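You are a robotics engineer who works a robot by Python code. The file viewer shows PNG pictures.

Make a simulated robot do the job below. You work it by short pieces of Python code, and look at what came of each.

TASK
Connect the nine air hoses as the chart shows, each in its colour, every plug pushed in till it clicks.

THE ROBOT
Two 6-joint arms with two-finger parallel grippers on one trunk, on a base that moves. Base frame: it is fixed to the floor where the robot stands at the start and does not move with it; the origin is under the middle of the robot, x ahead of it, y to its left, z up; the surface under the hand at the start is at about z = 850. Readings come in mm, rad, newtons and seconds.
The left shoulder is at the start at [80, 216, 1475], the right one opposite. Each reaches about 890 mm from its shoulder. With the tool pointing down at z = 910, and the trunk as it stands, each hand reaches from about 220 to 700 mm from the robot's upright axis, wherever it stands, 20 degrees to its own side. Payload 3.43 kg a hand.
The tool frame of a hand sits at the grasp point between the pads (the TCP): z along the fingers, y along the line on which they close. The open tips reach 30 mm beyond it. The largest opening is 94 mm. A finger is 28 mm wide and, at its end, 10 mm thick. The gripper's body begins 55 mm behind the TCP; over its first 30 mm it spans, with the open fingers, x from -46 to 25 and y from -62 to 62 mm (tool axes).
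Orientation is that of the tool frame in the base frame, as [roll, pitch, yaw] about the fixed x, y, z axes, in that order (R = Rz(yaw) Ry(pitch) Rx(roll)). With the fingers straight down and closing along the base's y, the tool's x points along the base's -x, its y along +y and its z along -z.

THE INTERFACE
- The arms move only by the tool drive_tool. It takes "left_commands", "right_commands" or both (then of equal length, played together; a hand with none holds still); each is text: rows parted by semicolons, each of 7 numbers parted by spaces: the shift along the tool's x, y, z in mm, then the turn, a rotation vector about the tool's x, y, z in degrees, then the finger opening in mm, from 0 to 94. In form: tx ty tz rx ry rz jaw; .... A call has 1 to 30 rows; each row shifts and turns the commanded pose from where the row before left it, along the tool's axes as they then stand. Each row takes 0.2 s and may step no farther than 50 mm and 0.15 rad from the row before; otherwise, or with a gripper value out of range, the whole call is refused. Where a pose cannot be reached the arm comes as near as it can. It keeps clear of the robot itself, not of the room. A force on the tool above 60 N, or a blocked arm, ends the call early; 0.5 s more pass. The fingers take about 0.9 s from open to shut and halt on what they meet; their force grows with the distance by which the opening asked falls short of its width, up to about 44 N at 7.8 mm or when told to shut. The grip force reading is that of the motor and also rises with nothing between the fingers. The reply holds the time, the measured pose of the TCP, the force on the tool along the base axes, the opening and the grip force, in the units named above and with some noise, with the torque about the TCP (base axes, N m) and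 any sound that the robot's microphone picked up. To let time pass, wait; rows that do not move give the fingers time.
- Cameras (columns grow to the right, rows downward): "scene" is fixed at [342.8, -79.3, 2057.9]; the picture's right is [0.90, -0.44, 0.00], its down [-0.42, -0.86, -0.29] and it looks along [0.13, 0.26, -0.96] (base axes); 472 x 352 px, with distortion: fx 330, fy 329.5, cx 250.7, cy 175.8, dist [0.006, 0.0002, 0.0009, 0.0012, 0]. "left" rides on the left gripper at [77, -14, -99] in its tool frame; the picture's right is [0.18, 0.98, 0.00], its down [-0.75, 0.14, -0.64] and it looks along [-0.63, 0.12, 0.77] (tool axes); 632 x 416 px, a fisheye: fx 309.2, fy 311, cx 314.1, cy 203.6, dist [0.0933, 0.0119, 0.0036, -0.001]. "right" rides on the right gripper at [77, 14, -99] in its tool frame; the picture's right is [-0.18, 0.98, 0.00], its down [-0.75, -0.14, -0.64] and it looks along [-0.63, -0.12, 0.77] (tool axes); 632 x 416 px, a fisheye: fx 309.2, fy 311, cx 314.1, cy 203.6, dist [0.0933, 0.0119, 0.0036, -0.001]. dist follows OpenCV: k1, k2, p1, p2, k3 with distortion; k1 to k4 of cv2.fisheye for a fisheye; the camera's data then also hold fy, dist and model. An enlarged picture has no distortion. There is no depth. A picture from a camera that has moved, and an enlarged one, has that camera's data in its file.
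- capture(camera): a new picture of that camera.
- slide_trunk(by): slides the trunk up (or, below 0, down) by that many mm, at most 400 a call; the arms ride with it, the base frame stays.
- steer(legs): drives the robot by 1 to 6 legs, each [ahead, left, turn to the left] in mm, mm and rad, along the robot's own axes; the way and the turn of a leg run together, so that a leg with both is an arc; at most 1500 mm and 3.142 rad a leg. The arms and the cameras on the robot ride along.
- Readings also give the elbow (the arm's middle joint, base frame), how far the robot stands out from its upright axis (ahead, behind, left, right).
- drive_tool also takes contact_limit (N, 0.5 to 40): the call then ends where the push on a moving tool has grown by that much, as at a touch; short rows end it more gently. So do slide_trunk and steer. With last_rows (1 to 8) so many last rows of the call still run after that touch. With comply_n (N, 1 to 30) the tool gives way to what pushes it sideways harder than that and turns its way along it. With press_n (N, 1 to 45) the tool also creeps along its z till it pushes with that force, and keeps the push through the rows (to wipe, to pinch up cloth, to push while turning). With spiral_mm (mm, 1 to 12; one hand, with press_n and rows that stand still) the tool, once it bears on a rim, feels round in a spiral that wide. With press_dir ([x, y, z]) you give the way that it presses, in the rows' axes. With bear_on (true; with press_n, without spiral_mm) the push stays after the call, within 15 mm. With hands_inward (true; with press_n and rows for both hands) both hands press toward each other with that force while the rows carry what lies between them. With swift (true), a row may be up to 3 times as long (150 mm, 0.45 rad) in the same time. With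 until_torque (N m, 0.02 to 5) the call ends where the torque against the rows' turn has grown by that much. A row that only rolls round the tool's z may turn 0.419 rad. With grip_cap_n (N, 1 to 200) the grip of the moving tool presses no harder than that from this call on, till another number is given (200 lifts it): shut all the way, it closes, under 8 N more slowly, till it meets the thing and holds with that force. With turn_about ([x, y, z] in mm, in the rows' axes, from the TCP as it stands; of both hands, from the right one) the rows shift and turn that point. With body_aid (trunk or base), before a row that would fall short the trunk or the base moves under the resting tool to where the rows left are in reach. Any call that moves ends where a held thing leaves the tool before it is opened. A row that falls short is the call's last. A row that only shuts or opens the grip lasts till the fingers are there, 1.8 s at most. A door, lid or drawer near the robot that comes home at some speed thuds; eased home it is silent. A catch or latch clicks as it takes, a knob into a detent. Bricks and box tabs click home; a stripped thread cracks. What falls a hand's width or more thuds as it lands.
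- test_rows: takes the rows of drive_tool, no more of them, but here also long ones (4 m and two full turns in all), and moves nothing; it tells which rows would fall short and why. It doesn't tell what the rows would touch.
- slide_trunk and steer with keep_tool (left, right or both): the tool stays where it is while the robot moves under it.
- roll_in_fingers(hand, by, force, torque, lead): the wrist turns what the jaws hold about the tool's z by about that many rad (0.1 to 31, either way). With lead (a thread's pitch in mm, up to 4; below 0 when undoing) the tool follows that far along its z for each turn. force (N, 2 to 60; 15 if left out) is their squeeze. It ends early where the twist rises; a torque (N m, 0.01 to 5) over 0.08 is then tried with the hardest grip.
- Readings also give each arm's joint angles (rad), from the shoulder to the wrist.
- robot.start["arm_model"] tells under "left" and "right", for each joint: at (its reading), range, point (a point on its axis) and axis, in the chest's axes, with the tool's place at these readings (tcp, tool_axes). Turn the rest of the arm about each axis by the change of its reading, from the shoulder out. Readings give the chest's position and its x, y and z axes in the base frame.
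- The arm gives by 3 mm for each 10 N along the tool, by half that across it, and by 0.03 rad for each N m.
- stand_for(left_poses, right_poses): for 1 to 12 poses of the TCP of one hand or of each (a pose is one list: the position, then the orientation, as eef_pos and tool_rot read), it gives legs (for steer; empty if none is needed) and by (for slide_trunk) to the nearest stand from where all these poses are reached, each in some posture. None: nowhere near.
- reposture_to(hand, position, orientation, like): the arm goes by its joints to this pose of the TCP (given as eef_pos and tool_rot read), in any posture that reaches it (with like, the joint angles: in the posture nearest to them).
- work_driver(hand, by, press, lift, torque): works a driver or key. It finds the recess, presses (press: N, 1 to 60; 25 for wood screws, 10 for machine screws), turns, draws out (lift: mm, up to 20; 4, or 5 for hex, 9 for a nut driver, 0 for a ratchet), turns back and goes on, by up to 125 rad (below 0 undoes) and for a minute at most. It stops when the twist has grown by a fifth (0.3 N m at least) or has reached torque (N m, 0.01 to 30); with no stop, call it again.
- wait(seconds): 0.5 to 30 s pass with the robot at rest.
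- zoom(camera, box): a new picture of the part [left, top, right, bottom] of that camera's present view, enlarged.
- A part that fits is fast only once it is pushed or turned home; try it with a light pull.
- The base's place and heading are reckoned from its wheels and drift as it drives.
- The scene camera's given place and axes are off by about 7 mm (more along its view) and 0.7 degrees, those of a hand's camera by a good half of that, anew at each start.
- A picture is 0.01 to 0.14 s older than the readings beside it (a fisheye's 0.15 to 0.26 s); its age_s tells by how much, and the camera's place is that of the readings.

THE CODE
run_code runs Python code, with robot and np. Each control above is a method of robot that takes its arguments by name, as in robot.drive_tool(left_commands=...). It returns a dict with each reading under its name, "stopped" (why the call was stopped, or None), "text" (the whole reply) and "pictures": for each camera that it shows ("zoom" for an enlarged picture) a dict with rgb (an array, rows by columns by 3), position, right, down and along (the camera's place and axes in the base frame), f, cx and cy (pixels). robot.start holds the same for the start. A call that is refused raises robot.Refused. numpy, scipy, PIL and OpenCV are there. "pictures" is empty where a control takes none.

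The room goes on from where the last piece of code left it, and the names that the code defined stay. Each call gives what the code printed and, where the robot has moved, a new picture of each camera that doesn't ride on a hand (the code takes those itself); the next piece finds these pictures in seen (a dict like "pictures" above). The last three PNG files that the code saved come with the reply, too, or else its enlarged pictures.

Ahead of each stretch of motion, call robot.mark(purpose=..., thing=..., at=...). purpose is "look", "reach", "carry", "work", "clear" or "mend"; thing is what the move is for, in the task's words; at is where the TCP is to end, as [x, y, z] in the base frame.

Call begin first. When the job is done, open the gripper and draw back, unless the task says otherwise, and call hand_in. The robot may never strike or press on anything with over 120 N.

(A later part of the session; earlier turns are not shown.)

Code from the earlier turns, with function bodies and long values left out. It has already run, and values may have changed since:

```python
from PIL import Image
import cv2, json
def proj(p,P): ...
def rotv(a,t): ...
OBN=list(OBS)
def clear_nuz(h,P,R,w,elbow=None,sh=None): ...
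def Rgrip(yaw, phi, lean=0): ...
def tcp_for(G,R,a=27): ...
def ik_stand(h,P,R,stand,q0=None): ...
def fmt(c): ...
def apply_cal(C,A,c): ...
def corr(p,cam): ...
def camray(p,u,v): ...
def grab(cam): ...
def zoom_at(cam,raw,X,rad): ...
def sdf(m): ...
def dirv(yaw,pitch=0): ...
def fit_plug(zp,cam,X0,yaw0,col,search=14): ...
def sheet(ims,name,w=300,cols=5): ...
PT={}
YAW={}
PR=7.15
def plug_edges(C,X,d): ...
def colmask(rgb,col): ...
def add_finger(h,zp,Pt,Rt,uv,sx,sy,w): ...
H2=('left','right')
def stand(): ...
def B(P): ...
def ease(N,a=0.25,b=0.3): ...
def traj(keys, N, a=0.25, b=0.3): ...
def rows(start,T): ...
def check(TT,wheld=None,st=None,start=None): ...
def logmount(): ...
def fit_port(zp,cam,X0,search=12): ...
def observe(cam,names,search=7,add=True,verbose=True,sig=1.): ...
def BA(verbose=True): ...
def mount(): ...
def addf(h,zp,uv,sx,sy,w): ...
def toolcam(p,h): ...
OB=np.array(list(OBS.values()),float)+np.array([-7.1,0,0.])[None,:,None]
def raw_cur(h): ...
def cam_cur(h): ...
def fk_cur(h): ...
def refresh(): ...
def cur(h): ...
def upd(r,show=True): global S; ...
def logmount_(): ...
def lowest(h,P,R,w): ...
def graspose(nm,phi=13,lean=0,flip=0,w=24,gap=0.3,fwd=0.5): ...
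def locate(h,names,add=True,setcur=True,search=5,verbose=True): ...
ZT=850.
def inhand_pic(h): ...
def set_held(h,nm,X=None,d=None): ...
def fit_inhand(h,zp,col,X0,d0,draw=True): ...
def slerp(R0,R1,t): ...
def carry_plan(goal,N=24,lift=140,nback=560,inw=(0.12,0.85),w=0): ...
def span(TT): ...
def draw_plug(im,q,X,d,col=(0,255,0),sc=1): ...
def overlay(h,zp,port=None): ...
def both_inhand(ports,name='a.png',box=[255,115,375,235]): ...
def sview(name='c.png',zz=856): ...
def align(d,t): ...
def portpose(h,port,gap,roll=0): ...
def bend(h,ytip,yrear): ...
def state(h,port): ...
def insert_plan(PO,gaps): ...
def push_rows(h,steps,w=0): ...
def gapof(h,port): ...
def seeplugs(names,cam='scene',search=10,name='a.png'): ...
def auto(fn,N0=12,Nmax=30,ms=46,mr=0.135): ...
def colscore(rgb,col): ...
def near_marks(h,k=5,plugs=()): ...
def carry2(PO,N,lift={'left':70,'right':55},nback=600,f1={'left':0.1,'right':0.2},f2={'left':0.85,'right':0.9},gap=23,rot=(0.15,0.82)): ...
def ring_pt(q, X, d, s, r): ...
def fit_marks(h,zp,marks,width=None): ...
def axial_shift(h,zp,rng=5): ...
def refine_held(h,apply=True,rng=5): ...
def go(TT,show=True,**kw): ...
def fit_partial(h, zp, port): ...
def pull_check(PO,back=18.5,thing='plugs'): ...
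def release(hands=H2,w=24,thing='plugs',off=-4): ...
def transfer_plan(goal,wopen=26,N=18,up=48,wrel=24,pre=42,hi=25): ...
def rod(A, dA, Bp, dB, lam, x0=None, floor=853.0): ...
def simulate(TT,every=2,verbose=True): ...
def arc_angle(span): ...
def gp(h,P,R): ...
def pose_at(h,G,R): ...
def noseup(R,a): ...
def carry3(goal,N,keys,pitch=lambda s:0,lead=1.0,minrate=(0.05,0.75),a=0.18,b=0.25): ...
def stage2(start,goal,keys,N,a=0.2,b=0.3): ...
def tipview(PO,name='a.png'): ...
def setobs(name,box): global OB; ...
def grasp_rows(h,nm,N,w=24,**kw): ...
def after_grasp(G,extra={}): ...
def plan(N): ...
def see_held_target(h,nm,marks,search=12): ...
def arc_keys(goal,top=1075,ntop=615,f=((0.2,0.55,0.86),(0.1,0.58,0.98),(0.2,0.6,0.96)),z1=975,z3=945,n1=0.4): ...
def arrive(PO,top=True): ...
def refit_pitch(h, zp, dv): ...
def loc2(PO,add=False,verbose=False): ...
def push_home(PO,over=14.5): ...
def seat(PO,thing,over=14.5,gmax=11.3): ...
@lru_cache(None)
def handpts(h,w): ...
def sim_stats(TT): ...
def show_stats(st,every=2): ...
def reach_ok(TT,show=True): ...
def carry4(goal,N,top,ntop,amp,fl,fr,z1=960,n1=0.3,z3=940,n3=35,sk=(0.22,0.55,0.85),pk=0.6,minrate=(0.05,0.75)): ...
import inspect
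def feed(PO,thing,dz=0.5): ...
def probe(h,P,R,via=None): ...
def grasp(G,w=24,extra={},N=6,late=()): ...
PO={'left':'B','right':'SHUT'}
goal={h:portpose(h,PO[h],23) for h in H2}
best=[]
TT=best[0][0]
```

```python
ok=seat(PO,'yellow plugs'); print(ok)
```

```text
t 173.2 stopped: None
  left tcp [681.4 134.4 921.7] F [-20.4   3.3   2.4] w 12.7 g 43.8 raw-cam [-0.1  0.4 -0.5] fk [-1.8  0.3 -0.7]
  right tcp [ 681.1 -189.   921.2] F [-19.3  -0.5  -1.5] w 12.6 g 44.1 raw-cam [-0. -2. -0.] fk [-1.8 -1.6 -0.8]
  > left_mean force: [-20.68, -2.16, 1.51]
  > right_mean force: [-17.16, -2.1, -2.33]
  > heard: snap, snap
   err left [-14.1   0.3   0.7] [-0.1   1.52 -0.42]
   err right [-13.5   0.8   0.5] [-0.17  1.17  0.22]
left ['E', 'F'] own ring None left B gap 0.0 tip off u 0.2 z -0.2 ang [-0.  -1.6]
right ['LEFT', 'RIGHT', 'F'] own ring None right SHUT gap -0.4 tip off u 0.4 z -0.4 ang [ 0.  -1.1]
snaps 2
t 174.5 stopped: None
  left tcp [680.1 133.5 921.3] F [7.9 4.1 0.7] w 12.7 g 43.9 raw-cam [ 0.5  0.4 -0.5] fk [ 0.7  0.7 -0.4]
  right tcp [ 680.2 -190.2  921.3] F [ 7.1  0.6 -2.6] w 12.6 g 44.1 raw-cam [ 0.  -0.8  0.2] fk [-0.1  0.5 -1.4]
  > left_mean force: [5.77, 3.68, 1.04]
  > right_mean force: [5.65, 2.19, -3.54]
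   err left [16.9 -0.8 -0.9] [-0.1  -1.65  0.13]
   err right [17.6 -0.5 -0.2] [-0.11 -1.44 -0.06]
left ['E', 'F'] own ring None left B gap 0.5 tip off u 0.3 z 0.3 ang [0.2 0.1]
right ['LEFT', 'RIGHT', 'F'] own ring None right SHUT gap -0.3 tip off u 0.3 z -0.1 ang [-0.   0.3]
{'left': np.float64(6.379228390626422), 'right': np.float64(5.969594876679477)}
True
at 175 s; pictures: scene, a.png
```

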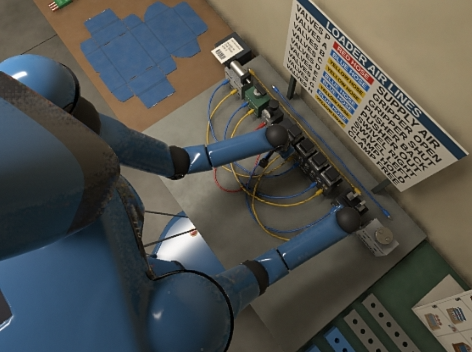

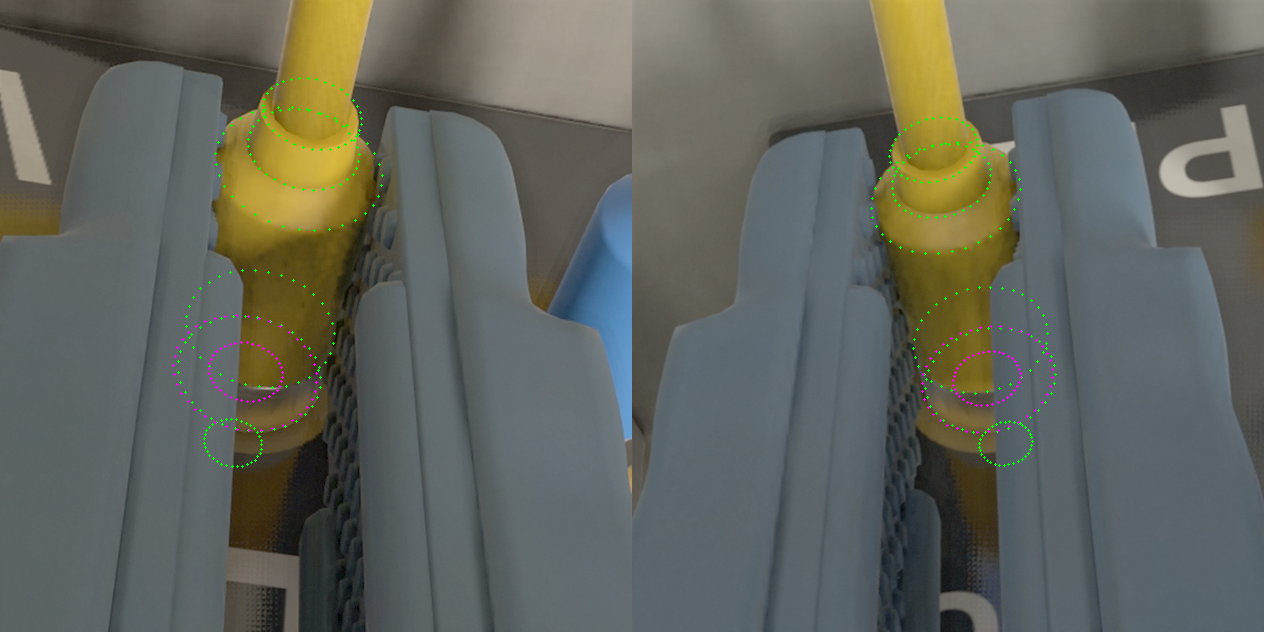

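```python
print('.')
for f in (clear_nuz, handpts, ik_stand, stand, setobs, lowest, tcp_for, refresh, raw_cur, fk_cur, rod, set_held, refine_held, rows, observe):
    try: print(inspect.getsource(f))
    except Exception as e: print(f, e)
print(OBN); print(OB)
print(robot.start['arm_model'])
print({k:(PT[k].round(1),round(np.degrees(YAW[k]),1)) for k in ('1L','1R','2L','2R')})
```

```text
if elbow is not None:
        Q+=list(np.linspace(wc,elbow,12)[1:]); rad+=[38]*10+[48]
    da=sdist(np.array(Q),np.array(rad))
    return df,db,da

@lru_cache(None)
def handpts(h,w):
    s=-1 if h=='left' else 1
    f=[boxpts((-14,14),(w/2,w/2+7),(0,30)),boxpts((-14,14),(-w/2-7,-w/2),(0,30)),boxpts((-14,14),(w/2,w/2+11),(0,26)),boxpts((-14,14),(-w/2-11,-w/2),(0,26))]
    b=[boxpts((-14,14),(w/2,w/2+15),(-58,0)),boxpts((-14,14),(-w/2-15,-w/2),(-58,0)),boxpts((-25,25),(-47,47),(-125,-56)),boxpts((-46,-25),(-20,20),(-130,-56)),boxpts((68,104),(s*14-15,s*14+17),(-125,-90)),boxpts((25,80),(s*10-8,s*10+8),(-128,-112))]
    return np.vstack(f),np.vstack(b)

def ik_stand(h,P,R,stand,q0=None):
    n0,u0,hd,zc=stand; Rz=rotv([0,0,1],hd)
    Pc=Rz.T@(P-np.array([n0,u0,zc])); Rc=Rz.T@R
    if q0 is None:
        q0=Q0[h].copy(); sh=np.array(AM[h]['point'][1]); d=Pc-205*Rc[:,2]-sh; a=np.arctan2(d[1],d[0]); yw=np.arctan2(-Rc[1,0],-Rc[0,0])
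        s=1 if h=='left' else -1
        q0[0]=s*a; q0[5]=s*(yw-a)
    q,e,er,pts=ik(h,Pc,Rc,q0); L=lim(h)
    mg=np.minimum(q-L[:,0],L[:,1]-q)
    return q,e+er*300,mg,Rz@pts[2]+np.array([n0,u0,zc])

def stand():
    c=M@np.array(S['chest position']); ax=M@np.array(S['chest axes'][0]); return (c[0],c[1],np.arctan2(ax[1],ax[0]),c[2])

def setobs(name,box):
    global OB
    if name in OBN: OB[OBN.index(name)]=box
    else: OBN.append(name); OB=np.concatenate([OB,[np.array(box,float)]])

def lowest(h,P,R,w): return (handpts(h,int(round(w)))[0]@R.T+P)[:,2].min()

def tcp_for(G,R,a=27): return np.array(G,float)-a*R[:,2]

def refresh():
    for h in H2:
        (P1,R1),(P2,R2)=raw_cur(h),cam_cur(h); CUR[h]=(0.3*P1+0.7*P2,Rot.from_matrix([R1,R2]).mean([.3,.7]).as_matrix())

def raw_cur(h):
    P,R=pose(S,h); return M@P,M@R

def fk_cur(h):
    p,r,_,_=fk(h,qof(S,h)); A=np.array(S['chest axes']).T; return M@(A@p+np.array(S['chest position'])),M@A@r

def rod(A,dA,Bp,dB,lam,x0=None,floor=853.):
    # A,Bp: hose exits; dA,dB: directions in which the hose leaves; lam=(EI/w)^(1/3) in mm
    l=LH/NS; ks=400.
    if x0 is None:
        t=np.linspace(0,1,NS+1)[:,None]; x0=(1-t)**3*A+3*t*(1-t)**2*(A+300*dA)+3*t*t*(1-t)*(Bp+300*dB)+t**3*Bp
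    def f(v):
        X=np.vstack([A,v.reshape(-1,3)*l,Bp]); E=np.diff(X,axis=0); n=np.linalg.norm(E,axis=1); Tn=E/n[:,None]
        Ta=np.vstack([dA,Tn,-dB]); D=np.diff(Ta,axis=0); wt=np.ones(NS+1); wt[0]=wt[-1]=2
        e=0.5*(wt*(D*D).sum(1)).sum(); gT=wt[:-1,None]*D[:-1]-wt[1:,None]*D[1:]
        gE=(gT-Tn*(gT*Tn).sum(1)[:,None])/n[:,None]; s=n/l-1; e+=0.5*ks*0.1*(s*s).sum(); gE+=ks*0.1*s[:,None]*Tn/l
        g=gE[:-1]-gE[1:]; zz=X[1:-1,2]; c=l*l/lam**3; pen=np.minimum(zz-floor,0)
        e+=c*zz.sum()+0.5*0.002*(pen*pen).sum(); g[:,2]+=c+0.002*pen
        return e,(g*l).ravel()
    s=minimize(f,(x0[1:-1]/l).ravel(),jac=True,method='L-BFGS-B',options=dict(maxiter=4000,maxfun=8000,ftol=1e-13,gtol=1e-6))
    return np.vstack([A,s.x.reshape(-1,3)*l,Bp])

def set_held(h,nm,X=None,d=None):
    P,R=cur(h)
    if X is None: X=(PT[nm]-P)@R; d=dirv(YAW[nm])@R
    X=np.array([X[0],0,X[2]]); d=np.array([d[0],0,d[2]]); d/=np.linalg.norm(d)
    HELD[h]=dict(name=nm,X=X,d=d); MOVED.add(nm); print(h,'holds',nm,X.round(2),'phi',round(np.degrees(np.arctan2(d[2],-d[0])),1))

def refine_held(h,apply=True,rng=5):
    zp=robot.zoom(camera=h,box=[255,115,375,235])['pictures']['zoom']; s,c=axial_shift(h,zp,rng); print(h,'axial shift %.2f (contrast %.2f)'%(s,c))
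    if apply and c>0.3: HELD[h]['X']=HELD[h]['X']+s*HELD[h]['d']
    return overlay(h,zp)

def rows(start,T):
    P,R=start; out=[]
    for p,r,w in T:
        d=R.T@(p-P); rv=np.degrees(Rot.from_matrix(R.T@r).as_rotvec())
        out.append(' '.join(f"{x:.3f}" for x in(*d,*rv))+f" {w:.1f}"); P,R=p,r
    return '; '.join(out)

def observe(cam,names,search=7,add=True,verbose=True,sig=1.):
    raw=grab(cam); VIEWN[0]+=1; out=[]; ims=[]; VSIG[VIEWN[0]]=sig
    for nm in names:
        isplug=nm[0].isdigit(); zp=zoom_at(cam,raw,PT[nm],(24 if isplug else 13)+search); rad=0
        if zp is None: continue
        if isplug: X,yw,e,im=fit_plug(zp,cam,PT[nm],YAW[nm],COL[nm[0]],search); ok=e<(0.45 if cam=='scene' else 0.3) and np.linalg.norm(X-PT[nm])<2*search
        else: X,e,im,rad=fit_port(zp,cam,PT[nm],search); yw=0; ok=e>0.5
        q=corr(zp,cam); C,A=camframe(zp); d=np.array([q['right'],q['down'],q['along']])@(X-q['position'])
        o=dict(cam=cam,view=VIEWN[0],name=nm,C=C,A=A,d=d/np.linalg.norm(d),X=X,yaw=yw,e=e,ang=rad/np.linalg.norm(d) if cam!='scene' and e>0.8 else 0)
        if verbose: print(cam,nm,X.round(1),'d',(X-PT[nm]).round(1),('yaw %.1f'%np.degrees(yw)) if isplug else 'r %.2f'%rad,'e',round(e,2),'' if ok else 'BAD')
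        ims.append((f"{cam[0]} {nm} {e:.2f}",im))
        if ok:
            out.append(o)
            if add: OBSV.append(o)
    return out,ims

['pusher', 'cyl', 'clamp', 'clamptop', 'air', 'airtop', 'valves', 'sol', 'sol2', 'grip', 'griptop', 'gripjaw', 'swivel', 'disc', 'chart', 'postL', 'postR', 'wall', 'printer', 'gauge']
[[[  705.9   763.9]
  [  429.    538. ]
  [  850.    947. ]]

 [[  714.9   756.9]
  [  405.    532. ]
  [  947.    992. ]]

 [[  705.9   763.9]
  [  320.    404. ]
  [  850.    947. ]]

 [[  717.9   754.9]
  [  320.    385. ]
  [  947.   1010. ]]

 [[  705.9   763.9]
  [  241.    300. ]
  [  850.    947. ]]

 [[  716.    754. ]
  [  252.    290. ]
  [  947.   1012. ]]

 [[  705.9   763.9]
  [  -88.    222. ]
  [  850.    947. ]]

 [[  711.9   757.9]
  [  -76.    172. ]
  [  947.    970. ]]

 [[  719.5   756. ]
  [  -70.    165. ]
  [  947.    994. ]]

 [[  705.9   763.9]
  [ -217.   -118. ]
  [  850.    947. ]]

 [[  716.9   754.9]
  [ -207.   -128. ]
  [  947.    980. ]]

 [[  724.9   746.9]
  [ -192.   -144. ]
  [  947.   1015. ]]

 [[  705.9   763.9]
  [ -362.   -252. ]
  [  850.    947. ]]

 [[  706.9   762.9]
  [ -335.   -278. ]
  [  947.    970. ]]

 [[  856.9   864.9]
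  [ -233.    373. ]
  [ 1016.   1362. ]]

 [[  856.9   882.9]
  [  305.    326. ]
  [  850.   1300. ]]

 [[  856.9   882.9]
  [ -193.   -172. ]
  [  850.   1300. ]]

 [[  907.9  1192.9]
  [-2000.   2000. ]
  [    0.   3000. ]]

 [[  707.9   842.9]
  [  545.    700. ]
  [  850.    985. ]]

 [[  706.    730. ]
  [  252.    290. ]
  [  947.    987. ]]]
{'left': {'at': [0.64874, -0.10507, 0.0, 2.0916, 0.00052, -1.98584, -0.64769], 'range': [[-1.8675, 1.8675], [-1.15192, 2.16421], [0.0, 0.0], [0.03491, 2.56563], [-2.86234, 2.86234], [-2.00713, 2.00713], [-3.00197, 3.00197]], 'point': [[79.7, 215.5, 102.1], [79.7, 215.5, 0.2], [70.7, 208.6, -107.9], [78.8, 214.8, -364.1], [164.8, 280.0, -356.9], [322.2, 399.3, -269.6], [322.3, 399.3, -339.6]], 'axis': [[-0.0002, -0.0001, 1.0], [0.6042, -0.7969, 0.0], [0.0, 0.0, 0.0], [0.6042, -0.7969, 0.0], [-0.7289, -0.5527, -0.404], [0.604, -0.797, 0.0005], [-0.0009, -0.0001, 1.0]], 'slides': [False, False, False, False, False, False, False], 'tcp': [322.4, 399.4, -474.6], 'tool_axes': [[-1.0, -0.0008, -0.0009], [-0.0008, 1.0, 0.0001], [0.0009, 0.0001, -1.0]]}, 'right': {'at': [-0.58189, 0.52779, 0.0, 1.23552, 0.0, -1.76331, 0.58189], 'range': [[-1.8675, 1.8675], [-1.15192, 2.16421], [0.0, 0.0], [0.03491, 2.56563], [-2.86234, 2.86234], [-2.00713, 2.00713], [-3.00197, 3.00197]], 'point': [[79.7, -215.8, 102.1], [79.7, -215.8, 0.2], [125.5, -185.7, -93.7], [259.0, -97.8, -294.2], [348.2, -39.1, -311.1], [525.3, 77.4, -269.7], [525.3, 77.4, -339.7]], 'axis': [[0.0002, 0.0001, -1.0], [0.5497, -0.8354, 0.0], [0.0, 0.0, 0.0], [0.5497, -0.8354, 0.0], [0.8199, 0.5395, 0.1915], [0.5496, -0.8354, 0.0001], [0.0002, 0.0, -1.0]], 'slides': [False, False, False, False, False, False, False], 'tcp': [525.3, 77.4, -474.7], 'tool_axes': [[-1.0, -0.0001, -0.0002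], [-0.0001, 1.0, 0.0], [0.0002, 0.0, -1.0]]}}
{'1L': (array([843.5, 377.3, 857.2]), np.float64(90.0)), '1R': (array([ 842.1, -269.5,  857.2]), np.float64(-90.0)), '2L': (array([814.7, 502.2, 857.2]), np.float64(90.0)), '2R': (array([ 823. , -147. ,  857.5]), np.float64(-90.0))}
at 175 s; pictures: none, as the robot has not moved
```

```python
print('.\n.')
seeplugs(['1L','1R','2L'],name=None)
def draw_boxes(zp,cam,names=None):
    q=corr(zp,cam); im=np.ascontiguousarray(zp['rgb'].copy())
    for nm,b in zip(OBN,OB):
        if nm=='wall' or (names and nm not in names): continue
        C=np.array([[b[0][i],b[1][j],b[2][k]] for i in (0,1) for j in (0,1) for k in (0,1)])
        if ((C-q['position'])@q['along']).min()<20: continue
        uv=np.array([proj(q,c) for c in C])
        for i in range(8):
            for j in (1,2,4):
                if not i&j: cv2.line(im,tuple(int(round(x*16)) for x in uv[i]),tuple(int(round(x*16)) for x in uv[i|j]),(0,255,0),1,cv2.LINE_AA,4)
    return im
raw=grab('scene'); ims=[]
for X in ([820,420,950],[820,-230,950]):
    zp=zoom_at('scene',raw,np.array(X,float),170); ims.append(np.vstack([zp['rgb'],draw_boxes(zp,'scene')]))
im=np.hstack(ims); Image.fromarray(im).resize((im.shape[1]*3//2,im.shape[0]*3//2),Image.LANCZOS).save('a.png')
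```

```text
.
.
scene 1L [843.5 377.2 857.2] d [-0.  -0.1  0. ] yaw 90.0 e 0.15 
scene 1R [ 842.2 -269.4  857.2] d [0.  0.1 0. ] yaw -89.8 e 0.11 
scene 2L [814.6 502.1 857.2] d [-0. -0.  0.] yaw 90.0 e 0.21
at 175 s; pictures: a.png
```

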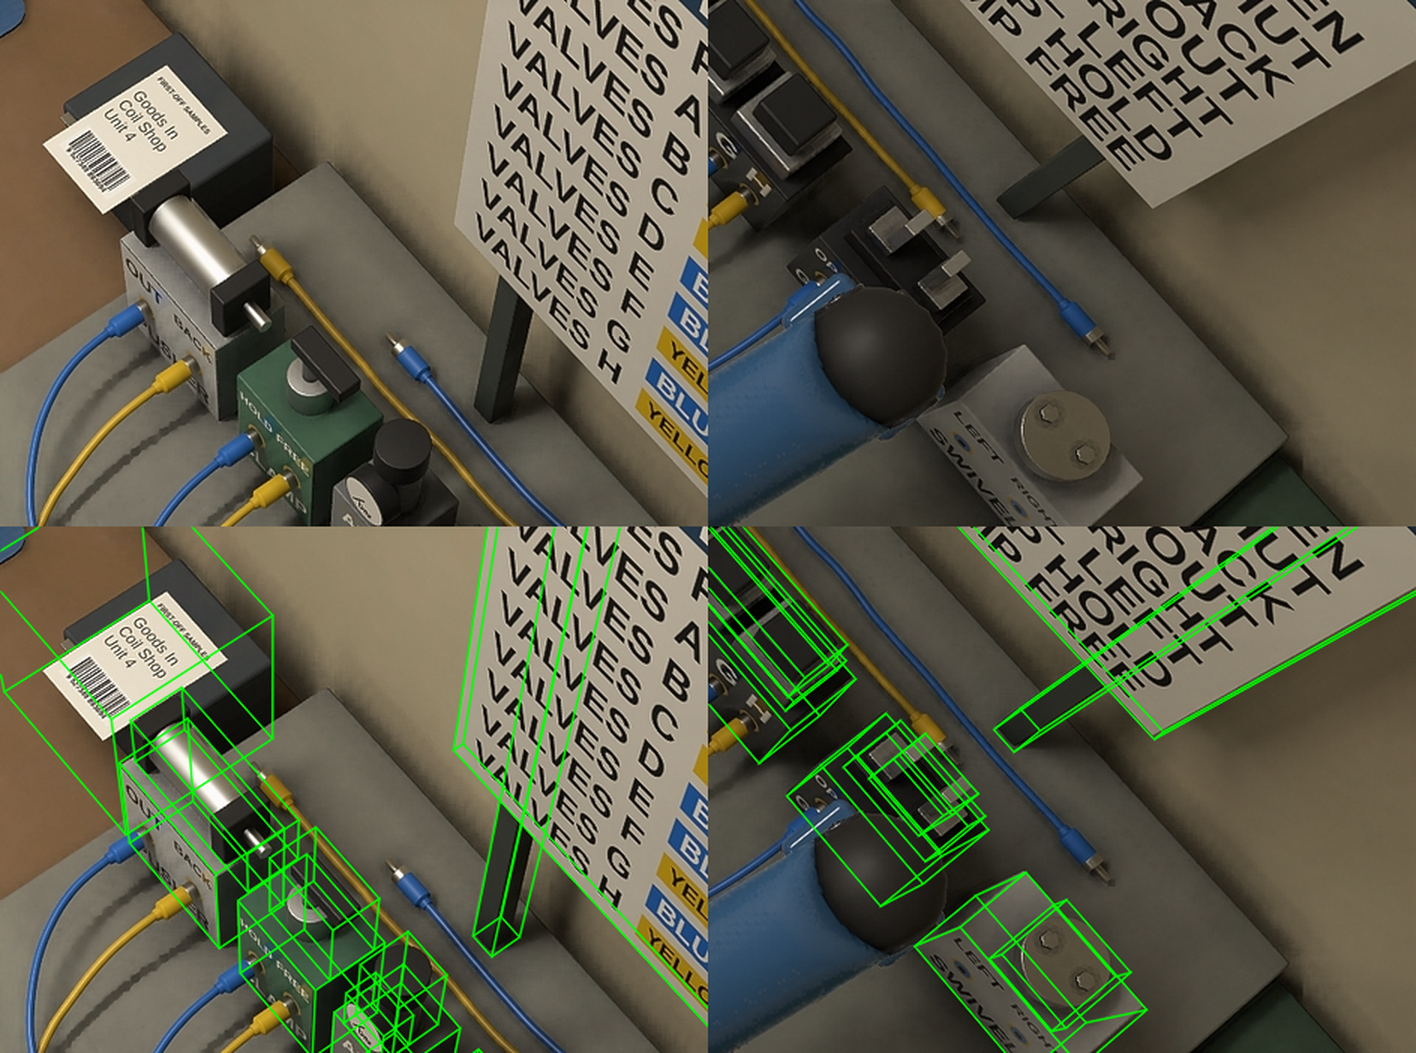

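```python
st0=stand(); print(np.round(st0,2))
def evalg(h,nm,phi,lean,flip,zc,w=22,st=None):
    P,R=graspose(nm,phi=phi,lean=lean,flip=flip,w=w,gap=0.2); st=st or (st0[0],st0[1],st0[2],zc)
    q,e,mg,el=ik_stand(h,P,R,st); c=clear_nuz(h,P,R,w,el); X=(PT[nm]-P)@R
    return c,e,q,X
for h,nm,flip in (('left','1L',180),('right','1R',180),('left','2L',0)):
    print(nm); out=[]
    for phi in (-15,-10,-5,0,5,10,15,20):
        for lean in range(-16,17,2):
            c,e,q,X=evalg(h,nm,phi,lean,flip,1220)
            m=min(c[1][0],c[2][0])
            if m>3 and X[2]<29: out.append((m,phi,lean,fmt(c),round(e,1),round(q[2],2),X[2].round(1)))
    for o in sorted(out,reverse=True)[:14]: print('  ',o[1:])
```

```text
[ 125.6    79.43   -0.   1474.  ]
1L
   (20, 0, '38postL 13chart 20wall', np.float64(0.0), np.float64(0.57), np.float64(27.9))
   (20, 2, '38postL 13chart 28wall', np.float64(0.0), np.float64(0.68), np.float64(28.5))
   (20, -2, '38postL 12wall 13wall', np.float64(0.0), np.float64(0.42), np.float64(28.5))
   (15, 6, '38postL 10chart 21chart', np.float64(0.0), np.float64(0.9), np.float64(28.6))
   (10, 6, '38postL 7chart 10chart', np.float64(0.0), np.float64(0.94), np.float64(27.4))
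   (10, 10, '38postL 7chart 17clamptop', np.float64(0.0), np.float64(1.06), np.float64(28.6))
   (10, 8, '38postL 7chart 14chart', np.float64(0.0), np.float64(1.0), np.float64(28.0))
   (0, 14, '38postL 5chart 11clamptop', np.float64(0.0), np.float64(1.2), np.float64(27.3))
   (10, 4, '37postL 5chart 6chart', np.float64(0.0), np.float64(0.87), np.float64(26.7))
   (15, 4, '38postL 4chart 18chart', np.float64(0.0), np.float64(0.83), np.float64(28.0))
   (-5, 14, '35postL 4chart 10clamptop', np.float64(0.0), np.float64(1.22), np.float64(28.5))
   (5, 14, '38postL 4cyl 12clamptop', np.float64(0.0), np.float64(1.19), np.float64(28.6))
1R
   (15, -4, '44wall 24wall 37wall', np.float64(0.0), np.float64(0.68), np.float64(28.0))
   (15, -2, '44wall 21wall 30wall', np.float64(0.0), np.float64(0.57), np.float64(27.3))
   (20, -2, '44wall 21wall 29wall', np.float64(0.0), np.float64(0.42), np.float64(28.5))
   (15, -6, '44wall 20disc 42disc', np.float64(0.0), np.float64(0.76), np.float64(28.6))
   (10, -6, '44wall 20disc 37chart', np.float64(0.0), np.float64(0.83), np.float64(27.4))
   (20, 0, '44wall 19wall 22wall', np.float64(70.0), np.float64(0.03), np.float64(27.9))
   (15, 0, '44wall 19wall 22wall', np.float64(0.0), np.float64(0.41), np.float64(26.7))
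   (10, -4, '44wall 19chart 35chart', np.float64(0.0), np.float64(0.76), np.float64(26.7))
   (10, 0, '44wall 18chart 22wall', np.float64(0.0), np.float64(0.55), np.float64(25.5))
   (10, -2, '44wall 18chart 30wall', np.float64(0.0), np.float64(0.66), np.float64(26.1))
   (10, -8, '44wall 16disc 38disc', np.float64(0.0), np.float64(0.9), np.float64(28.0))
   (5, -8, '44wall 16disc 28chart', np.float64(0.0), np.float64(0.95), np.float64(26.7))
   (20, 2, '43wall 13wall 14wall', np.float64(15.4), np.float64(0.03), np.float64(28.5))
   (10, 2, '43wall 13wall 14wall', np.float64(0.0), np.float64(0.37), np.float64(26.1))
2L
   (15, 8, '29printer 15pusher 18wall', np.float64(0.0), np.float64(0.6), np.float64(29.0))
   (15, 6, '28printer 12pusher 26wall', np.float64(0.0), np.float64(0.71), np.float64(28.3))
   (10, 8, '28printer 12printer 17wall', np.float64(0.0), np.float64(0.53), np.float64(27.8))
   (10, 6, '28printer 11printer 25wall', np.float64(0.0), np.float64(0.65), np.float64(27.2))
   (10, 10, '28printer 12printer 9wall', np.float64(0.0), np.float64(0.29), np.float64(28.4))
   (10, 4, '28printer 9pusher 33wall', np.float64(0.0), np.float64(0.74), np.float64(26.6))
   (15, 4, '28printer 9pusher 30clamptop', np.float64(0.0), np.float64(0.79), np.float64(27.7))
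   (20, 4, '29pusher 9pusher 12chart', np.float64(0.0), np.float64(0.82), np.float64(28.8))
   (10, 2, '28printer 6pusher 33cyl', np.float64(0.0), np.float64(0.82), np.float64(25.9))
   (15, 2, '28printer 6pusher 27clamptop', np.float64(0.0), np.float64(0.86), np.float64(27.1))
   (20, 2, '29printer 6pusher 15clamptop', np.float64(0.0), np.float64(0.89), np.float64(28.2))
   (5, 10, '28printer 4printer 9wall', np.float64(5.3), np.float64(0.26), np.float64(27.3))
   (20, 0, '28printer 4pusher 13clamptop', np.float64(0.0), np.float64(0.95), np.float64(27.5))
   (15, 0, '28printer 4pusher 24clamptop', np.float64(0.0), np.float64(0.93), np.float64(26.4))
at 175 s; pictures: none, as the robot has not moved
```

```python
def gpose(X,yaw,phi,lean,w=22,gap=0.2,fwd=0.5,flip=0):
    R=Rgrip(yaw+flip,phi,lean); X=np.array([X[0],X[1],ZT+PR])+fwd*dirv(np.radians(yaw)); P=tcp_for(X,R,28)
    dz=ZT+gap-lowest('left',P,R,w); return P-R[:,2]*dz/(-R[2,2]),R
for h,nm,X0,yaw,ns in (('right','1R',PT['1R'],-90,(842,836,830)),('right','2R',np.array([816,-146,0]),-90,(816,822,826,830)),('left','2L',PT['2L'],90,(815,820,824))):
    print(nm); out=[]
    for n in ns:
      for phi in ((0,5,8,11,15) if h=='right' else (15,)):
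        for lean in range(-4,13,1):
            X=np.array([n,X0[1],ZT+PR]); P,R=gpose(X,yaw,phi,lean,w=18)
            q,e,mg,el=ik_stand(h,P,R,(st0[0],st0[1],st0[2],1250)); c=clear_nuz(h,P,R,24,el); m=min(c[1][0],c[2][0]); d=((X-P)@R)[2]
            if m>3 and d<28.2: out.append((m,n,phi,lean,fmt(c),round(float(e),1),round(float(q[2]),2),round(float(d),1)))
    for n in ns:
        for o in sorted([o for o in out if o[1]==n],reverse=True)[:5]: print('  ',o[1:])
via=[(cur('left')[0]+np.array([-60,30,90]),cur('left')[1],24)]
for n in (400,415,430):
    print(n,[ (u,probe('left',*gpose((n,u),90,15,0,flip=180),via+[(np.array([520,u,1000.]),Rgrip(-45,15,0),24)])[:12]) for u in (240,270,300,330)])
```

```text
1R
   (842, 0, 12, '43wall 7disc 26chart', 0.0, 1.04, 26.3)
   (842, 0, 11, '43wall 7postR 24chart', 0.0, 1.02, 26.0)
   (842, 0, 10, '43wall 4postR 22chart', 0.0, 0.99, 25.8)
   (842, 8, 11, '43wall 4chart 13chart', 0.0, 1.06, 27.9)
   (842, 5, 10, '43wall 3postR 14chart', 0.0, 1.02, 26.9)
   (836, 0, 9, '45swivel 8disc 24chart', 0.0, 1.0, 25.5)
   (836, 0, 8, '46swivel 6postR 21chart', 0.0, 0.97, 25.2)
   (836, 0, 10, '45swivel 5disc 26chart', 0.0, 1.03, 25.8)
   (836, 5, 8, '45swivel 5chart 12chart', 0.0, 1.01, 26.4)
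   (836, 8, 9, '45swivel 5chart 13chart', 0.0, 1.05, 27.4)
   (830, 0, 6, '41swivel 8postR 19chart', 0.0, 0.96, 24.7)
   (830, 8, 6, '40swivel 7postR 7chart', 0.0, 1.01, 26.5)
   (830, 11, 6, '40swivel 7postR 7chart', 0.0, 1.02, 27.2)
   (830, 5, 6, '40swivel 7chart 10chart', 0.0, 0.99, 25.9)
   (830, 0, 7, '40swivel 6disc 22chart', 0.0, 0.99, 25.0)
2R
   (822, 5, 4, '17postR 4chart 7chart', 0.0, 1.07, 25.3)
   (822, 5, 5, '17postR 3grip 11chart', 0.0, 1.09, 25.6)
   (826, 5, 7, '14postR 3chart 15chart', 0.0, 1.12, 26.1)
   (826, 5, 5, '14postR 3chart 7chart', 0.0, 1.07, 25.6)
   (826, 11, 7, '15postR 3chart 15chart', 0.0, 1.11, 27.5)
   (826, 8, 7, '14postR 3chart 15chart', 0.0, 1.12, 26.8)
   (830, 5, 9, '12postR 4grip 17chart', 0.0, 1.14, 26.7)
   (830, 11, 9, '13postR 4grip 17chart', 0.0, 1.13, 28.0)
   (830, 8, 9, '13postR 4grip 17chart', 0.0, 1.14, 27.4)
2L
   (815, 15, 6, '28pusher 12pusher 25wall', 0.0, 0.61, 28.1)
   (815, 15, 5, '28pusher 11pusher 29chart', 0.0, 0.66, 27.8)
   (815, 15, 4, '28pusher 9pusher 30chart', 0.0, 0.71, 27.6)
   (815, 15, 3, '28pusher 8pusher 32chart', 0.0, 0.75, 27.3)
   (815, 15, 2, '28pusher 7pusher 32cyl', 0.0, 0.79, 27.0)
   (820, 15, 6, '28printer 17pusher 20wall', 0.0, 0.53, 28.1)
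   (820, 15, 5, '28printer 16pusher 24wall', 0.0, 0.59, 27.8)
   (820, 15, 4, '28printer 14pusher 28wall', 0.0, 0.65, 27.6)
   (820, 15, 3, '28printer 13pusher 30chart', 0.0, 0.7, 27.3)
   (820, 15, 2, '28printer 12pusher 31chart', 0.0, 0.74, 27.0)
   (824, 15, 5, '28printer 20printer 20wall', 0.0, 0.53, 27.8)
   (824, 15, 4, '28printer 18pusher 24wall', 0.0, 0.59, 27.6)
   (824, 15, 3, '28printer 17pusher 28wall', 0.0, 0.65, 27.3)
   (824, 15, 6, '28printer 20printer 16wall', 0.0, 0.45, 28.1)
   (824, 15, 2, '28printer 16pusher 30chart', 0.0, 0.69, 27.0)
400 [(240, 'every row is'), (270, 'every row is'), (300, 'every row is'), (330, 'left hand wo')]
415 [(240, 'every row is'), (270, 'every row is'), (300, 'every row is'), (330, 'every row is')]
430 [(240, 'every row is'), (270, 'every row is'), (300, 'every row is'), (330, 'every row is')]
at 175 s; pictures: scene
```

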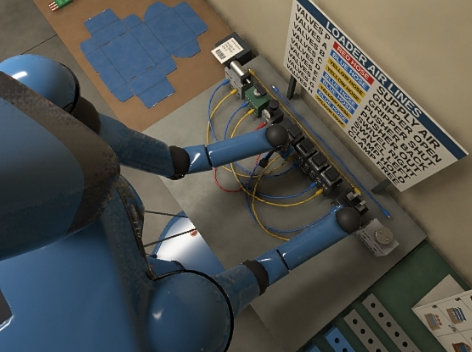

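```python
GL=dict(phi=14,lean=6,flip=180); GR=dict(phi=10,lean=-5,flip=180)
for zc in (1240,1260,1280,1300):
    print(zc,[(fmt(c),round(float(e),1),round(float(q[2]),2),X[2].round(1)) for c,e,q,X in (evalg('left','1L',14,6,180,zc,20),evalg('right','1R',10,-5,180,zc,20))])
PL,RL=graspose('1L',w=20,gap=0.2,**GL); PRr,RR=graspose('1R',w=20,gap=0.2,**GR)
for h,P,R,dus in (('left',PL,RL,(0,5,10,20)),('right',PRr,RR,(0,8,15,-15))):
    print(h,P.round(1))
    for dz in (0,20,40,60,80,100,150,250):
        row=[]
        for du in dus:
            b=max(((min(x[0] for x in clear_nuz(h,P+np.array([dn,du,dz]),R,20)),dn) for dn in range(-50,3,2)))
            row.append(f'du{du}: {b[0]:.0f}@{b[1]}')
        print('  ',dz,row)
# silhouette of the robot's front seen from the scene camera
q=corr(grab('scene'),'scene')
for z in (1474,1300,1100): print(z,proj(q,np.array([240,80,z])).round(0),proj(q,np.array([200,80,z])).round(0))
zp=robot.zoom(camera='scene',box=[40,130,240,330])['pictures']['zoom']; im=np.ascontiguousarray(zp['rgb'].copy()); qq=corr(zp,'scene')
for z,c in ((1474,(255,0,0)),(1300,(0,255,0)),(1100,(255,255,0))):
    uv=proj(qq,np.array([[240,u,z] for u in range(-100,260,10)]))
    for p in uv: cv2.circle(im,(int(p[0]),int(p[1])),1,c,-1)
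Image.fromarray(im).resize((im.shape[1]*2,im.shape[0]*2)).save('a.png')
```

```text
1240 [('38postL 10chart 19chart', 0.0, 0.86, np.float64(28.2)), ('45wall 20chart 36chart', 0.0, 0.75, np.float64(27.0))]
1260 [('38postL 10chart 19chart', 0.0, 0.81, np.float64(28.2)), ('45wall 20chart 36chart', 0.0, 0.69, np.float64(27.0))]
1280 [('38postL 10chart 19chart', 0.0, 0.75, np.float64(28.2)), ('45wall 20chart 36chart', 0.0, 0.61, np.float64(27.0))]
1300 [('38postL 10chart 19chart', 0.0, 0.68, np.float64(28.2)), ('45wall 20chart 36chart', 0.0, 0.51, np.float64(27.0))]
left [840.6 384.6 884.3]
   0 ['du0: 16@-6', 'du5: 16@-6', 'du10: 17@-6', 'du20: 9@2']
   20 ['du0: 13@-6', 'du5: 16@-8', 'du10: 16@-8', 'du20: 12@2']
   40 ['du0: 8@-2', 'du5: 13@-8', 'du10: 17@-12', 'du20: 17@-10']
   60 ['du0: 4@-26', 'du5: 8@-6', 'du10: 13@-10', 'du20: 17@-14']
   80 ['du0: 7@-32', 'du5: 8@-30', 'du10: 11@-26', 'du20: 20@-18']
   100 ['du0: 16@-42', 'du5: 17@-40', 'du10: 18@-40', 'du20: 23@-34']
   150 ['du0: 21@-46', 'du5: 21@-46', 'du10: 23@-44', 'du20: 26@-40']
   250 ['du0: 26@-50', 'du5: 27@-50', 'du10: 28@-50', 'du20: 33@-50']
right [ 839.8 -274.6  883.5]
   0 ['du0: 20@-2', 'du8: 16@-6', 'du15: 15@-6', 'du-15: 24@2']
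   20 ['du0: 18@-4', 'du8: 16@-8', 'du15: 15@-8', 'du-15: 24@0']
   40 ['du0: 17@-8', 'du8: 15@-10', 'du15: 15@-10', 'du-15: 26@0']
   60 ['du0: 21@-18', 'du8: 20@-24', 'du15: 15@-34', 'du-15: 25@-10']
   80 ['du0: 27@-24', 'du8: 20@-30', 'du15: 15@-36', 'du-15: 31@-20']
   100 ['du0: 27@-26', 'du8: 20@-34', 'du15: 17@-38', 'du-15: 32@-22']
   150 ['du0: 34@-46', 'du8: 32@-50', 'du15: 28@-50', 'du-15: 42@-34']
   250 ['du0: 37@-50', 'du8: 32@-50', 'du15: 28@-50', 'du-15: 49@-50']
1474 [142. 199.] [123. 213.]
1300 [166. 216.] [151. 227.]
1100 [183. 228.] [171. 237.]
at 175 s; pictures: a.png
```

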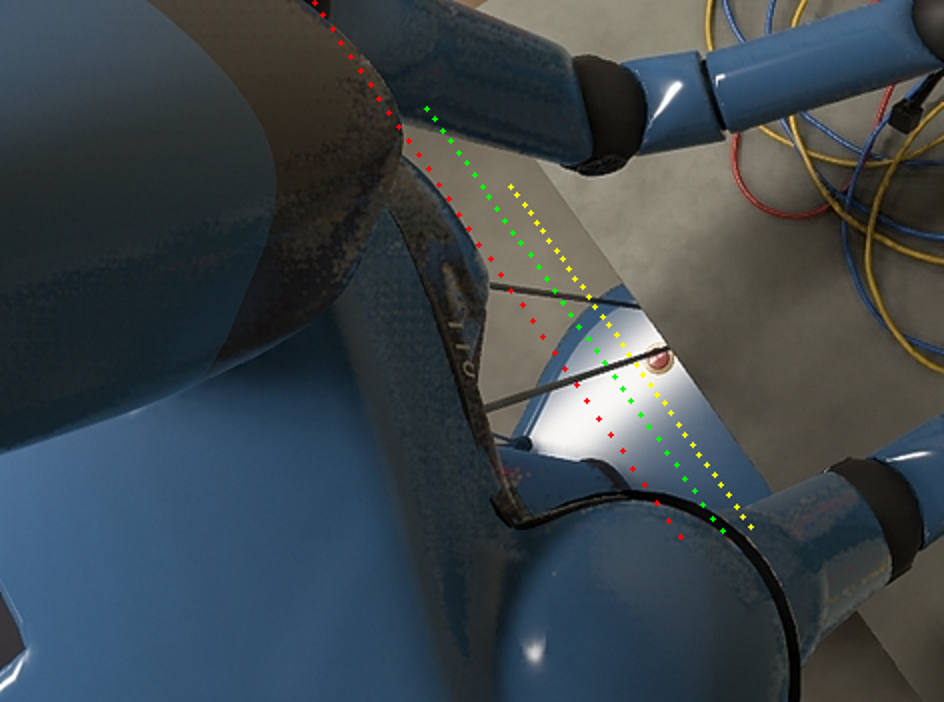

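```python
a=robot.zoom(camera='scene',box=[130,190,215,265])['pictures']['zoom']['rgb']; b=robot.zoom(camera='scene',box=[100,170,240,310])['pictures']['zoom']['rgb']
s0=robot.start['pictures']; print({k:v['rgb'].shape for k,v in s0.items()})
Image.fromarray(np.hstack([np.array(Image.fromarray(x).resize((int(x.shape[1]*700/x.shape[0]),700),Image.LANCZOS)) for x in (a,b)])).save('a.png')
Image.fromarray(s0['scene']['rgb']).resize((944,704),Image.LANCZOS).save('b.png')
print(robot.start['text'])
```

```text
{'scene': (352, 472, 3), 'right': (416, 632, 3), 'left': (416, 632, 3)}
clock: 0.0
left_eef_pos: [323.7, 399.4, 1000.1]
left_tool_rot: [-3.141, -0.001, -3.14]
left_ft_force: [0.3, 0.1, 0.4]
left_wrist_torque: [0.04, 0.02, 0.0]
left_gripper_width: 94.3
left_grip_force: 0.0
left_joint angles: [0.649, -0.105, 0.0, 2.091, 0.0, -1.986, -0.648]
left_elbow: [80.7, 217.0, 1112.5]
right_eef_pos: [525.8, 78.0, 999.7]
right_tool_rot: [3.141, 0.001, 3.14]
right_ft_force: [-0.3, -0.3, -0.1]
right_wrist_torque: [0.01, 0.03, 0.0]
right_gripper_width: 93.9
right_grip_force: 0.0
right_joint angles: [-0.581, 0.527, 0.0, 1.236, 0.0, -1.763, 0.581]
right_elbow: [259.0, -99.7, 1182.0]
trunk travel left (down, up): [-806.0, 34.0]
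robot x, y, heading: [0.8, 0.2, 0.006]
stands out: [578.0, 332.0, 462.0, 312.0]
chest position: [0.2, 0.3, 1475.1]
chest axes: [[1.0, 0.0, -0.0002], [0.0, 1.0, -0.0001], [0.0002, 0.0001, 1.0]]
at 175 s; pictures: a.png, b.png
```

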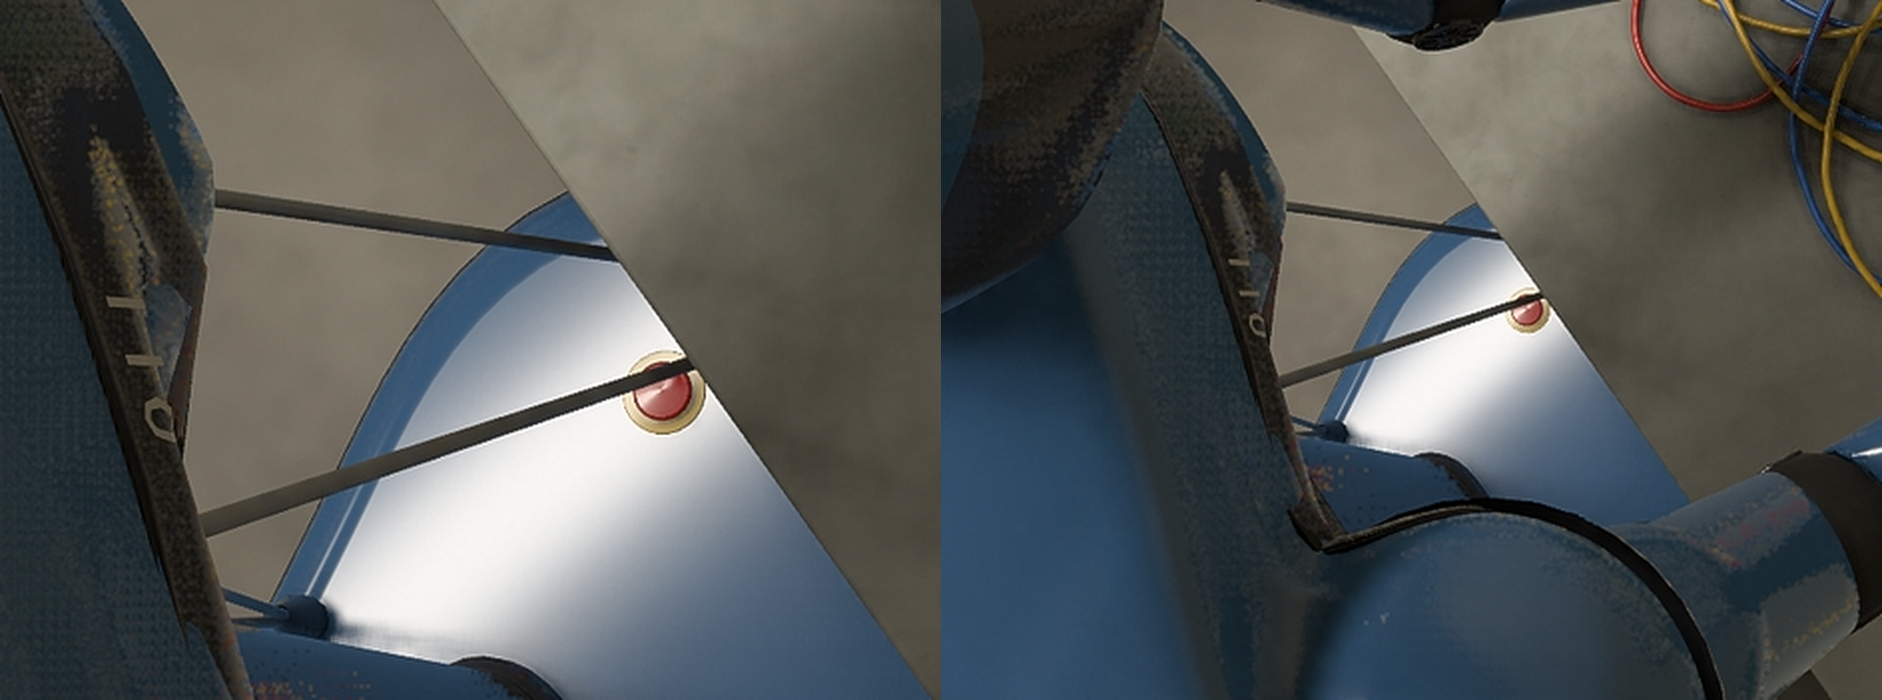

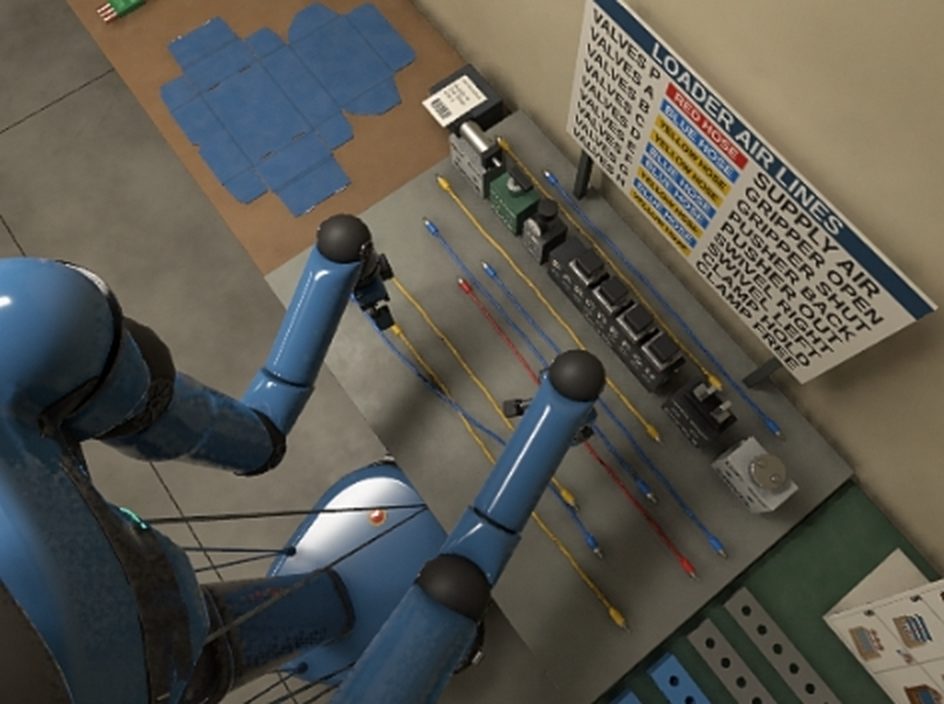

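```python
DZ=194
W1={'left':(PL+np.array([-34,22,100]),RL),'right':(PRr+np.array([-28,-12,100]),RR)}
def up_plan(N):
    TT={}
    for h in H2:
        P0,R0=cur(h); P1,R1=W1[h]; P1=P1+np.array([0,0,DZ]); k1=P0-48*R0[:,2]+np.array([-8,0,0])
        k2=k1+np.array([0.12,0.42,0.6])*(P1-k1)
        TT[h]=traj([(0,P0,R0,24),(0.08,None,R0,24),(0.13,k1,None,None),(0.55,k2,None,24),(0.97,None,R1,24),(1,P1,R1,24)],N,0.14,0.25)
    return TT
TT=auto(up_plan); print(check(TT),reach_ok(TT))
for h in H2:
    print(h,np.array([t[0] for t in TT[h]]).round(0).tolist())
    for f in (0,0.25,0.5,0.75,1):
        P=W1[h][0]+np.array([0,0,DZ*(1-f)]); q,e,mg,el=ik_stand(h,P,W1[h][1],(st0[0],st0[1],st0[2],st0[3]-DZ*f)); print('  ride',f,fmt(clear_nuz(h,P,W1[h][1],24,el)),round(e,1),mg.round(2),el.round(0))
```

```text
rows 16
left clear 9valves 15sol2 57chart ikerr 30.4 margins [1.49 1.3  0.69 2.57 0.   1.27] step 38 0.128 zmin 898.4
right clear 9grip 17grip 61chart ikerr 29.9 margins [1.57 1.24 0.76 2.63 0.   1.2 ] step 30 0.128 zmin 897.5
hands apart 229
left hand would fall short: row 11, 12, 13, 14 (row 11: joint 5 at its end (1 is at the shoulder); short by 35.0 mm and 0.122 rad; another posture of the arm reaches the last pose; with body_aid the robot looks for a place from which the rows are in reach)
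right hand would fall short: row 10, 11, 12
False False
left [[675.0, 134.0, 931.0], [663.0, 134.0, 954.0], [660.0, 135.0, 978.0], [661.0, 146.0, 1002.0], [663.0, 164.0, 1026.0], [667.0, 188.0, 1048.0], [671.0, 215.0, 1069.0], [676.0, 240.0, 1088.0], [682.0, 263.0, 1105.0], [695.0, 287.0, 1121.0], [713.0, 311.0, 1136.0], [736.0, 337.0, 1149.0], [761.0, 363.0, 1162.0], [784.0, 385.0, 1171.0], [801.0, 401.0, 1176.0], [807.0, 407.0, 1178.0]]
  ride 0 29chart 25chart 57chart 0.0 [1.59 1.3  1.13 2.57 0.03 1.27] [ 496.  375. 1268.]
  ride 0.25 29chart 25chart 57chart 0.0 [1.59 1.3  1.13 2.57 0.03 1.27] [ 496.  375. 1220.]
  ride 0.5 29chart 25chart 57chart 0.0 [1.59 1.3  1.13 2.57 0.03 1.27] [ 496.  375. 1171.]
  ride 0.75 29chart 25chart 57chart 0.0 [1.59 1.3  1.13 2.57 0.03 1.27] [ 496.  375. 1123.]
  ride 1 24clamp 22cyl 57chart 0.0 [1.59 1.3  1.13 2.57 0.03 1.27] [ 496.  375. 1074.]
right [[675.0, -190.0, 930.0], [663.0, -190.0, 953.0], [660.0, -190.0, 977.0], [661.0, -194.0, 1001.0], [663.0, -200.0, 1025.0], [667.0, -209.0, 1047.0], [671.0, -218.0, 1068.0], [676.0, -227.0, 1087.0], [683.0, -235.0, 1104.0], [696.0, -244.0, 1120.0], [715.0, -253.0, 1135.0], [738.0, -262.0, 1149.0], [764.0, -271.0, 1161.0], [789.0, -279.0, 1170.0], [806.0, -285.0, 1176.0], [812.0, -287.0, 1178.0]]
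  ride 0 41chart 36chart 61chart 0.0 [1.57 1.24 1.02 2.66 0.07 1.2 ] [ 502. -230. 1286.]
  ride 0.25 41chart 36chart 61chart 0.0 [1.57 1.24 1.02 2.66 0.07 1.2 ] [ 502. -230. 1238.]
  ride 0.5 41chart 36chart 61chart 0.0 [1.57 1.24 1.02 2.66 0.07 1.2 ] [ 502. -230. 1189.]
  ride 0.75 41chart 36chart 61chart 0.0 [1.57 1.24 1.02 2.66 0.07 1.2 ] [ 502. -230. 1141.]
  ride 1 27disc 24disc 61chart 0.0 [1.57 1.24 1.02 2.66 0.07 1.2 ] [ 502. -230. 1092.]
at 175 s; pictures: scene
```

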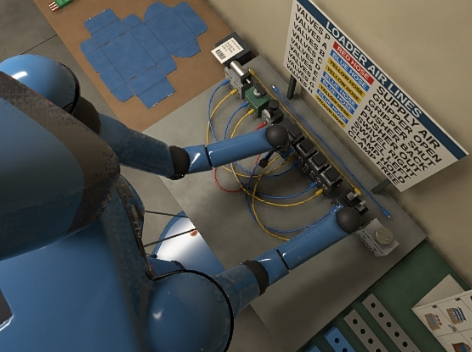

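```python
DZ=168
def up_plan(N):
    TT={}
    for h in H2:
        P0,R0=cur(h); P1,R1=W1[h]; P1=P1+np.array([0,0,DZ]); k1=P0-48*R0[:,2]+np.array([-8,0,0])
        k2=k1+np.array([0.14,0.40,0.52])*(P1-k1); k3=k1+np.array([0.55,0.72,0.8])*(P1-k1)
        Rm=rotv([0,1,0],-np.radians(7))@slerp(R0,R1,0.66)
        TT[h]=traj([(0,P0,R0,24),(0.08,None,R0,24),(0.13,k1,None,None),(0.47,k2,None,24),(0.67,None,Rm,24),(0.74,k3,None,24),(0.97,None,R1,24),(1,P1,R1,24)],N,0.14,0.25)
    return TT
TT=auto(up_plan); ok=check(TT) and reach_ok(TT); print(ok)
for h in H2:
    print(h,np.array([t[0] for t in TT[h]]).round(0).tolist())
    for f in (0,1):
        P=W1[h][0]+np.array([0,0,DZ*(1-f)]); q,e,mg,el=ik_stand(h,P,W1[h][1],(st0[0],st0[1],st0[2],st0[3]-DZ*f)); print('  ride',f,fmt(clear_nuz(h,P,W1[h][1],24,el)),round(e,1),mg.round(2),el.round(0))
print([(fmt(c),round(float(e),1),round(float(q[2]),2),X[2].round(1)) for c,e,q,X in (evalg('left','1L',14,6,180,st0[3]-DZ,20),evalg('right','1R',10,-5,180,st0[3]-DZ,20))])
```

```text
rows 16
left clear 10valves 15sol2 57chart ikerr 0.0 margins [1.49 1.32 0.69 2.57 0.06 1.25] step 37 0.132 zmin 898.5
right clear 10grip 18grip 61chart ikerr 0.0 margins [1.56 1.26 0.76 2.61 0.08 1.18] step 26 0.132 zmin 897.6
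hands apart 229
every row is in reach
True
left [[675.0, 134.0, 931.0], [663.0, 134.0, 954.0], [660.0, 136.0, 978.0], [662.0, 151.0, 1000.0], [666.0, 177.0, 1022.0], [672.0, 208.0, 1041.0], [679.0, 237.0, 1059.0], [688.0, 261.0, 1076.0], [704.0, 284.0, 1090.0], [722.0, 308.0, 1103.0], [741.0, 331.0, 1116.0], [759.0, 353.0, 1127.0], [776.0, 374.0, 1137.0], [792.0, 391.0, 1146.0], [803.0, 403.0, 1151.0], [807.0, 407.0, 1152.0]]
  ride 0 29chart 25chart 57chart 0.0 [1.59 1.32 1.1  2.58 0.08 1.25] [ 490.  374. 1260.]
  ride 1 24clamp 22cyl 57chart 0.0 [1.59 1.32 1.1  2.58 0.08 1.25] [ 490.  374. 1092.]
right [[675.0, -190.0, 930.0], [663.0, -190.0, 953.0], [660.0, -190.0, 977.0], [662.0, -196.0, 999.0], [666.0, -205.0, 1021.0], [672.0, -216.0, 1041.0], [679.0, -226.0, 1059.0], [689.0, -235.0, 1075.0], [705.0, -243.0, 1089.0], [724.0, -251.0, 1103.0], [744.0, -260.0, 1115.0], [762.0, -267.0, 1126.0], [780.0, -275.0, 1137.0], [797.0, -281.0, 1145.0], [808.0, -285.0, 1150.0], [812.0, -287.0, 1152.0]]
  ride 0 41chart 36chart 61chart 0.0 [1.57 1.26 0.98 2.66 0.12 1.18] [ 498. -229. 1279.]
  ride 1 27disc 24disc 61chart 0.0 [1.57 1.26 0.98 2.66 0.12 1.18] [ 498. -229. 1111.]
[('38postL 10chart 19chart', 0.0, 0.65, np.float64(28.2)), ('45wall 20chart 36chart', 0.0, 0.46, np.float64(27.0))]
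at 175 s; pictures: scene
```

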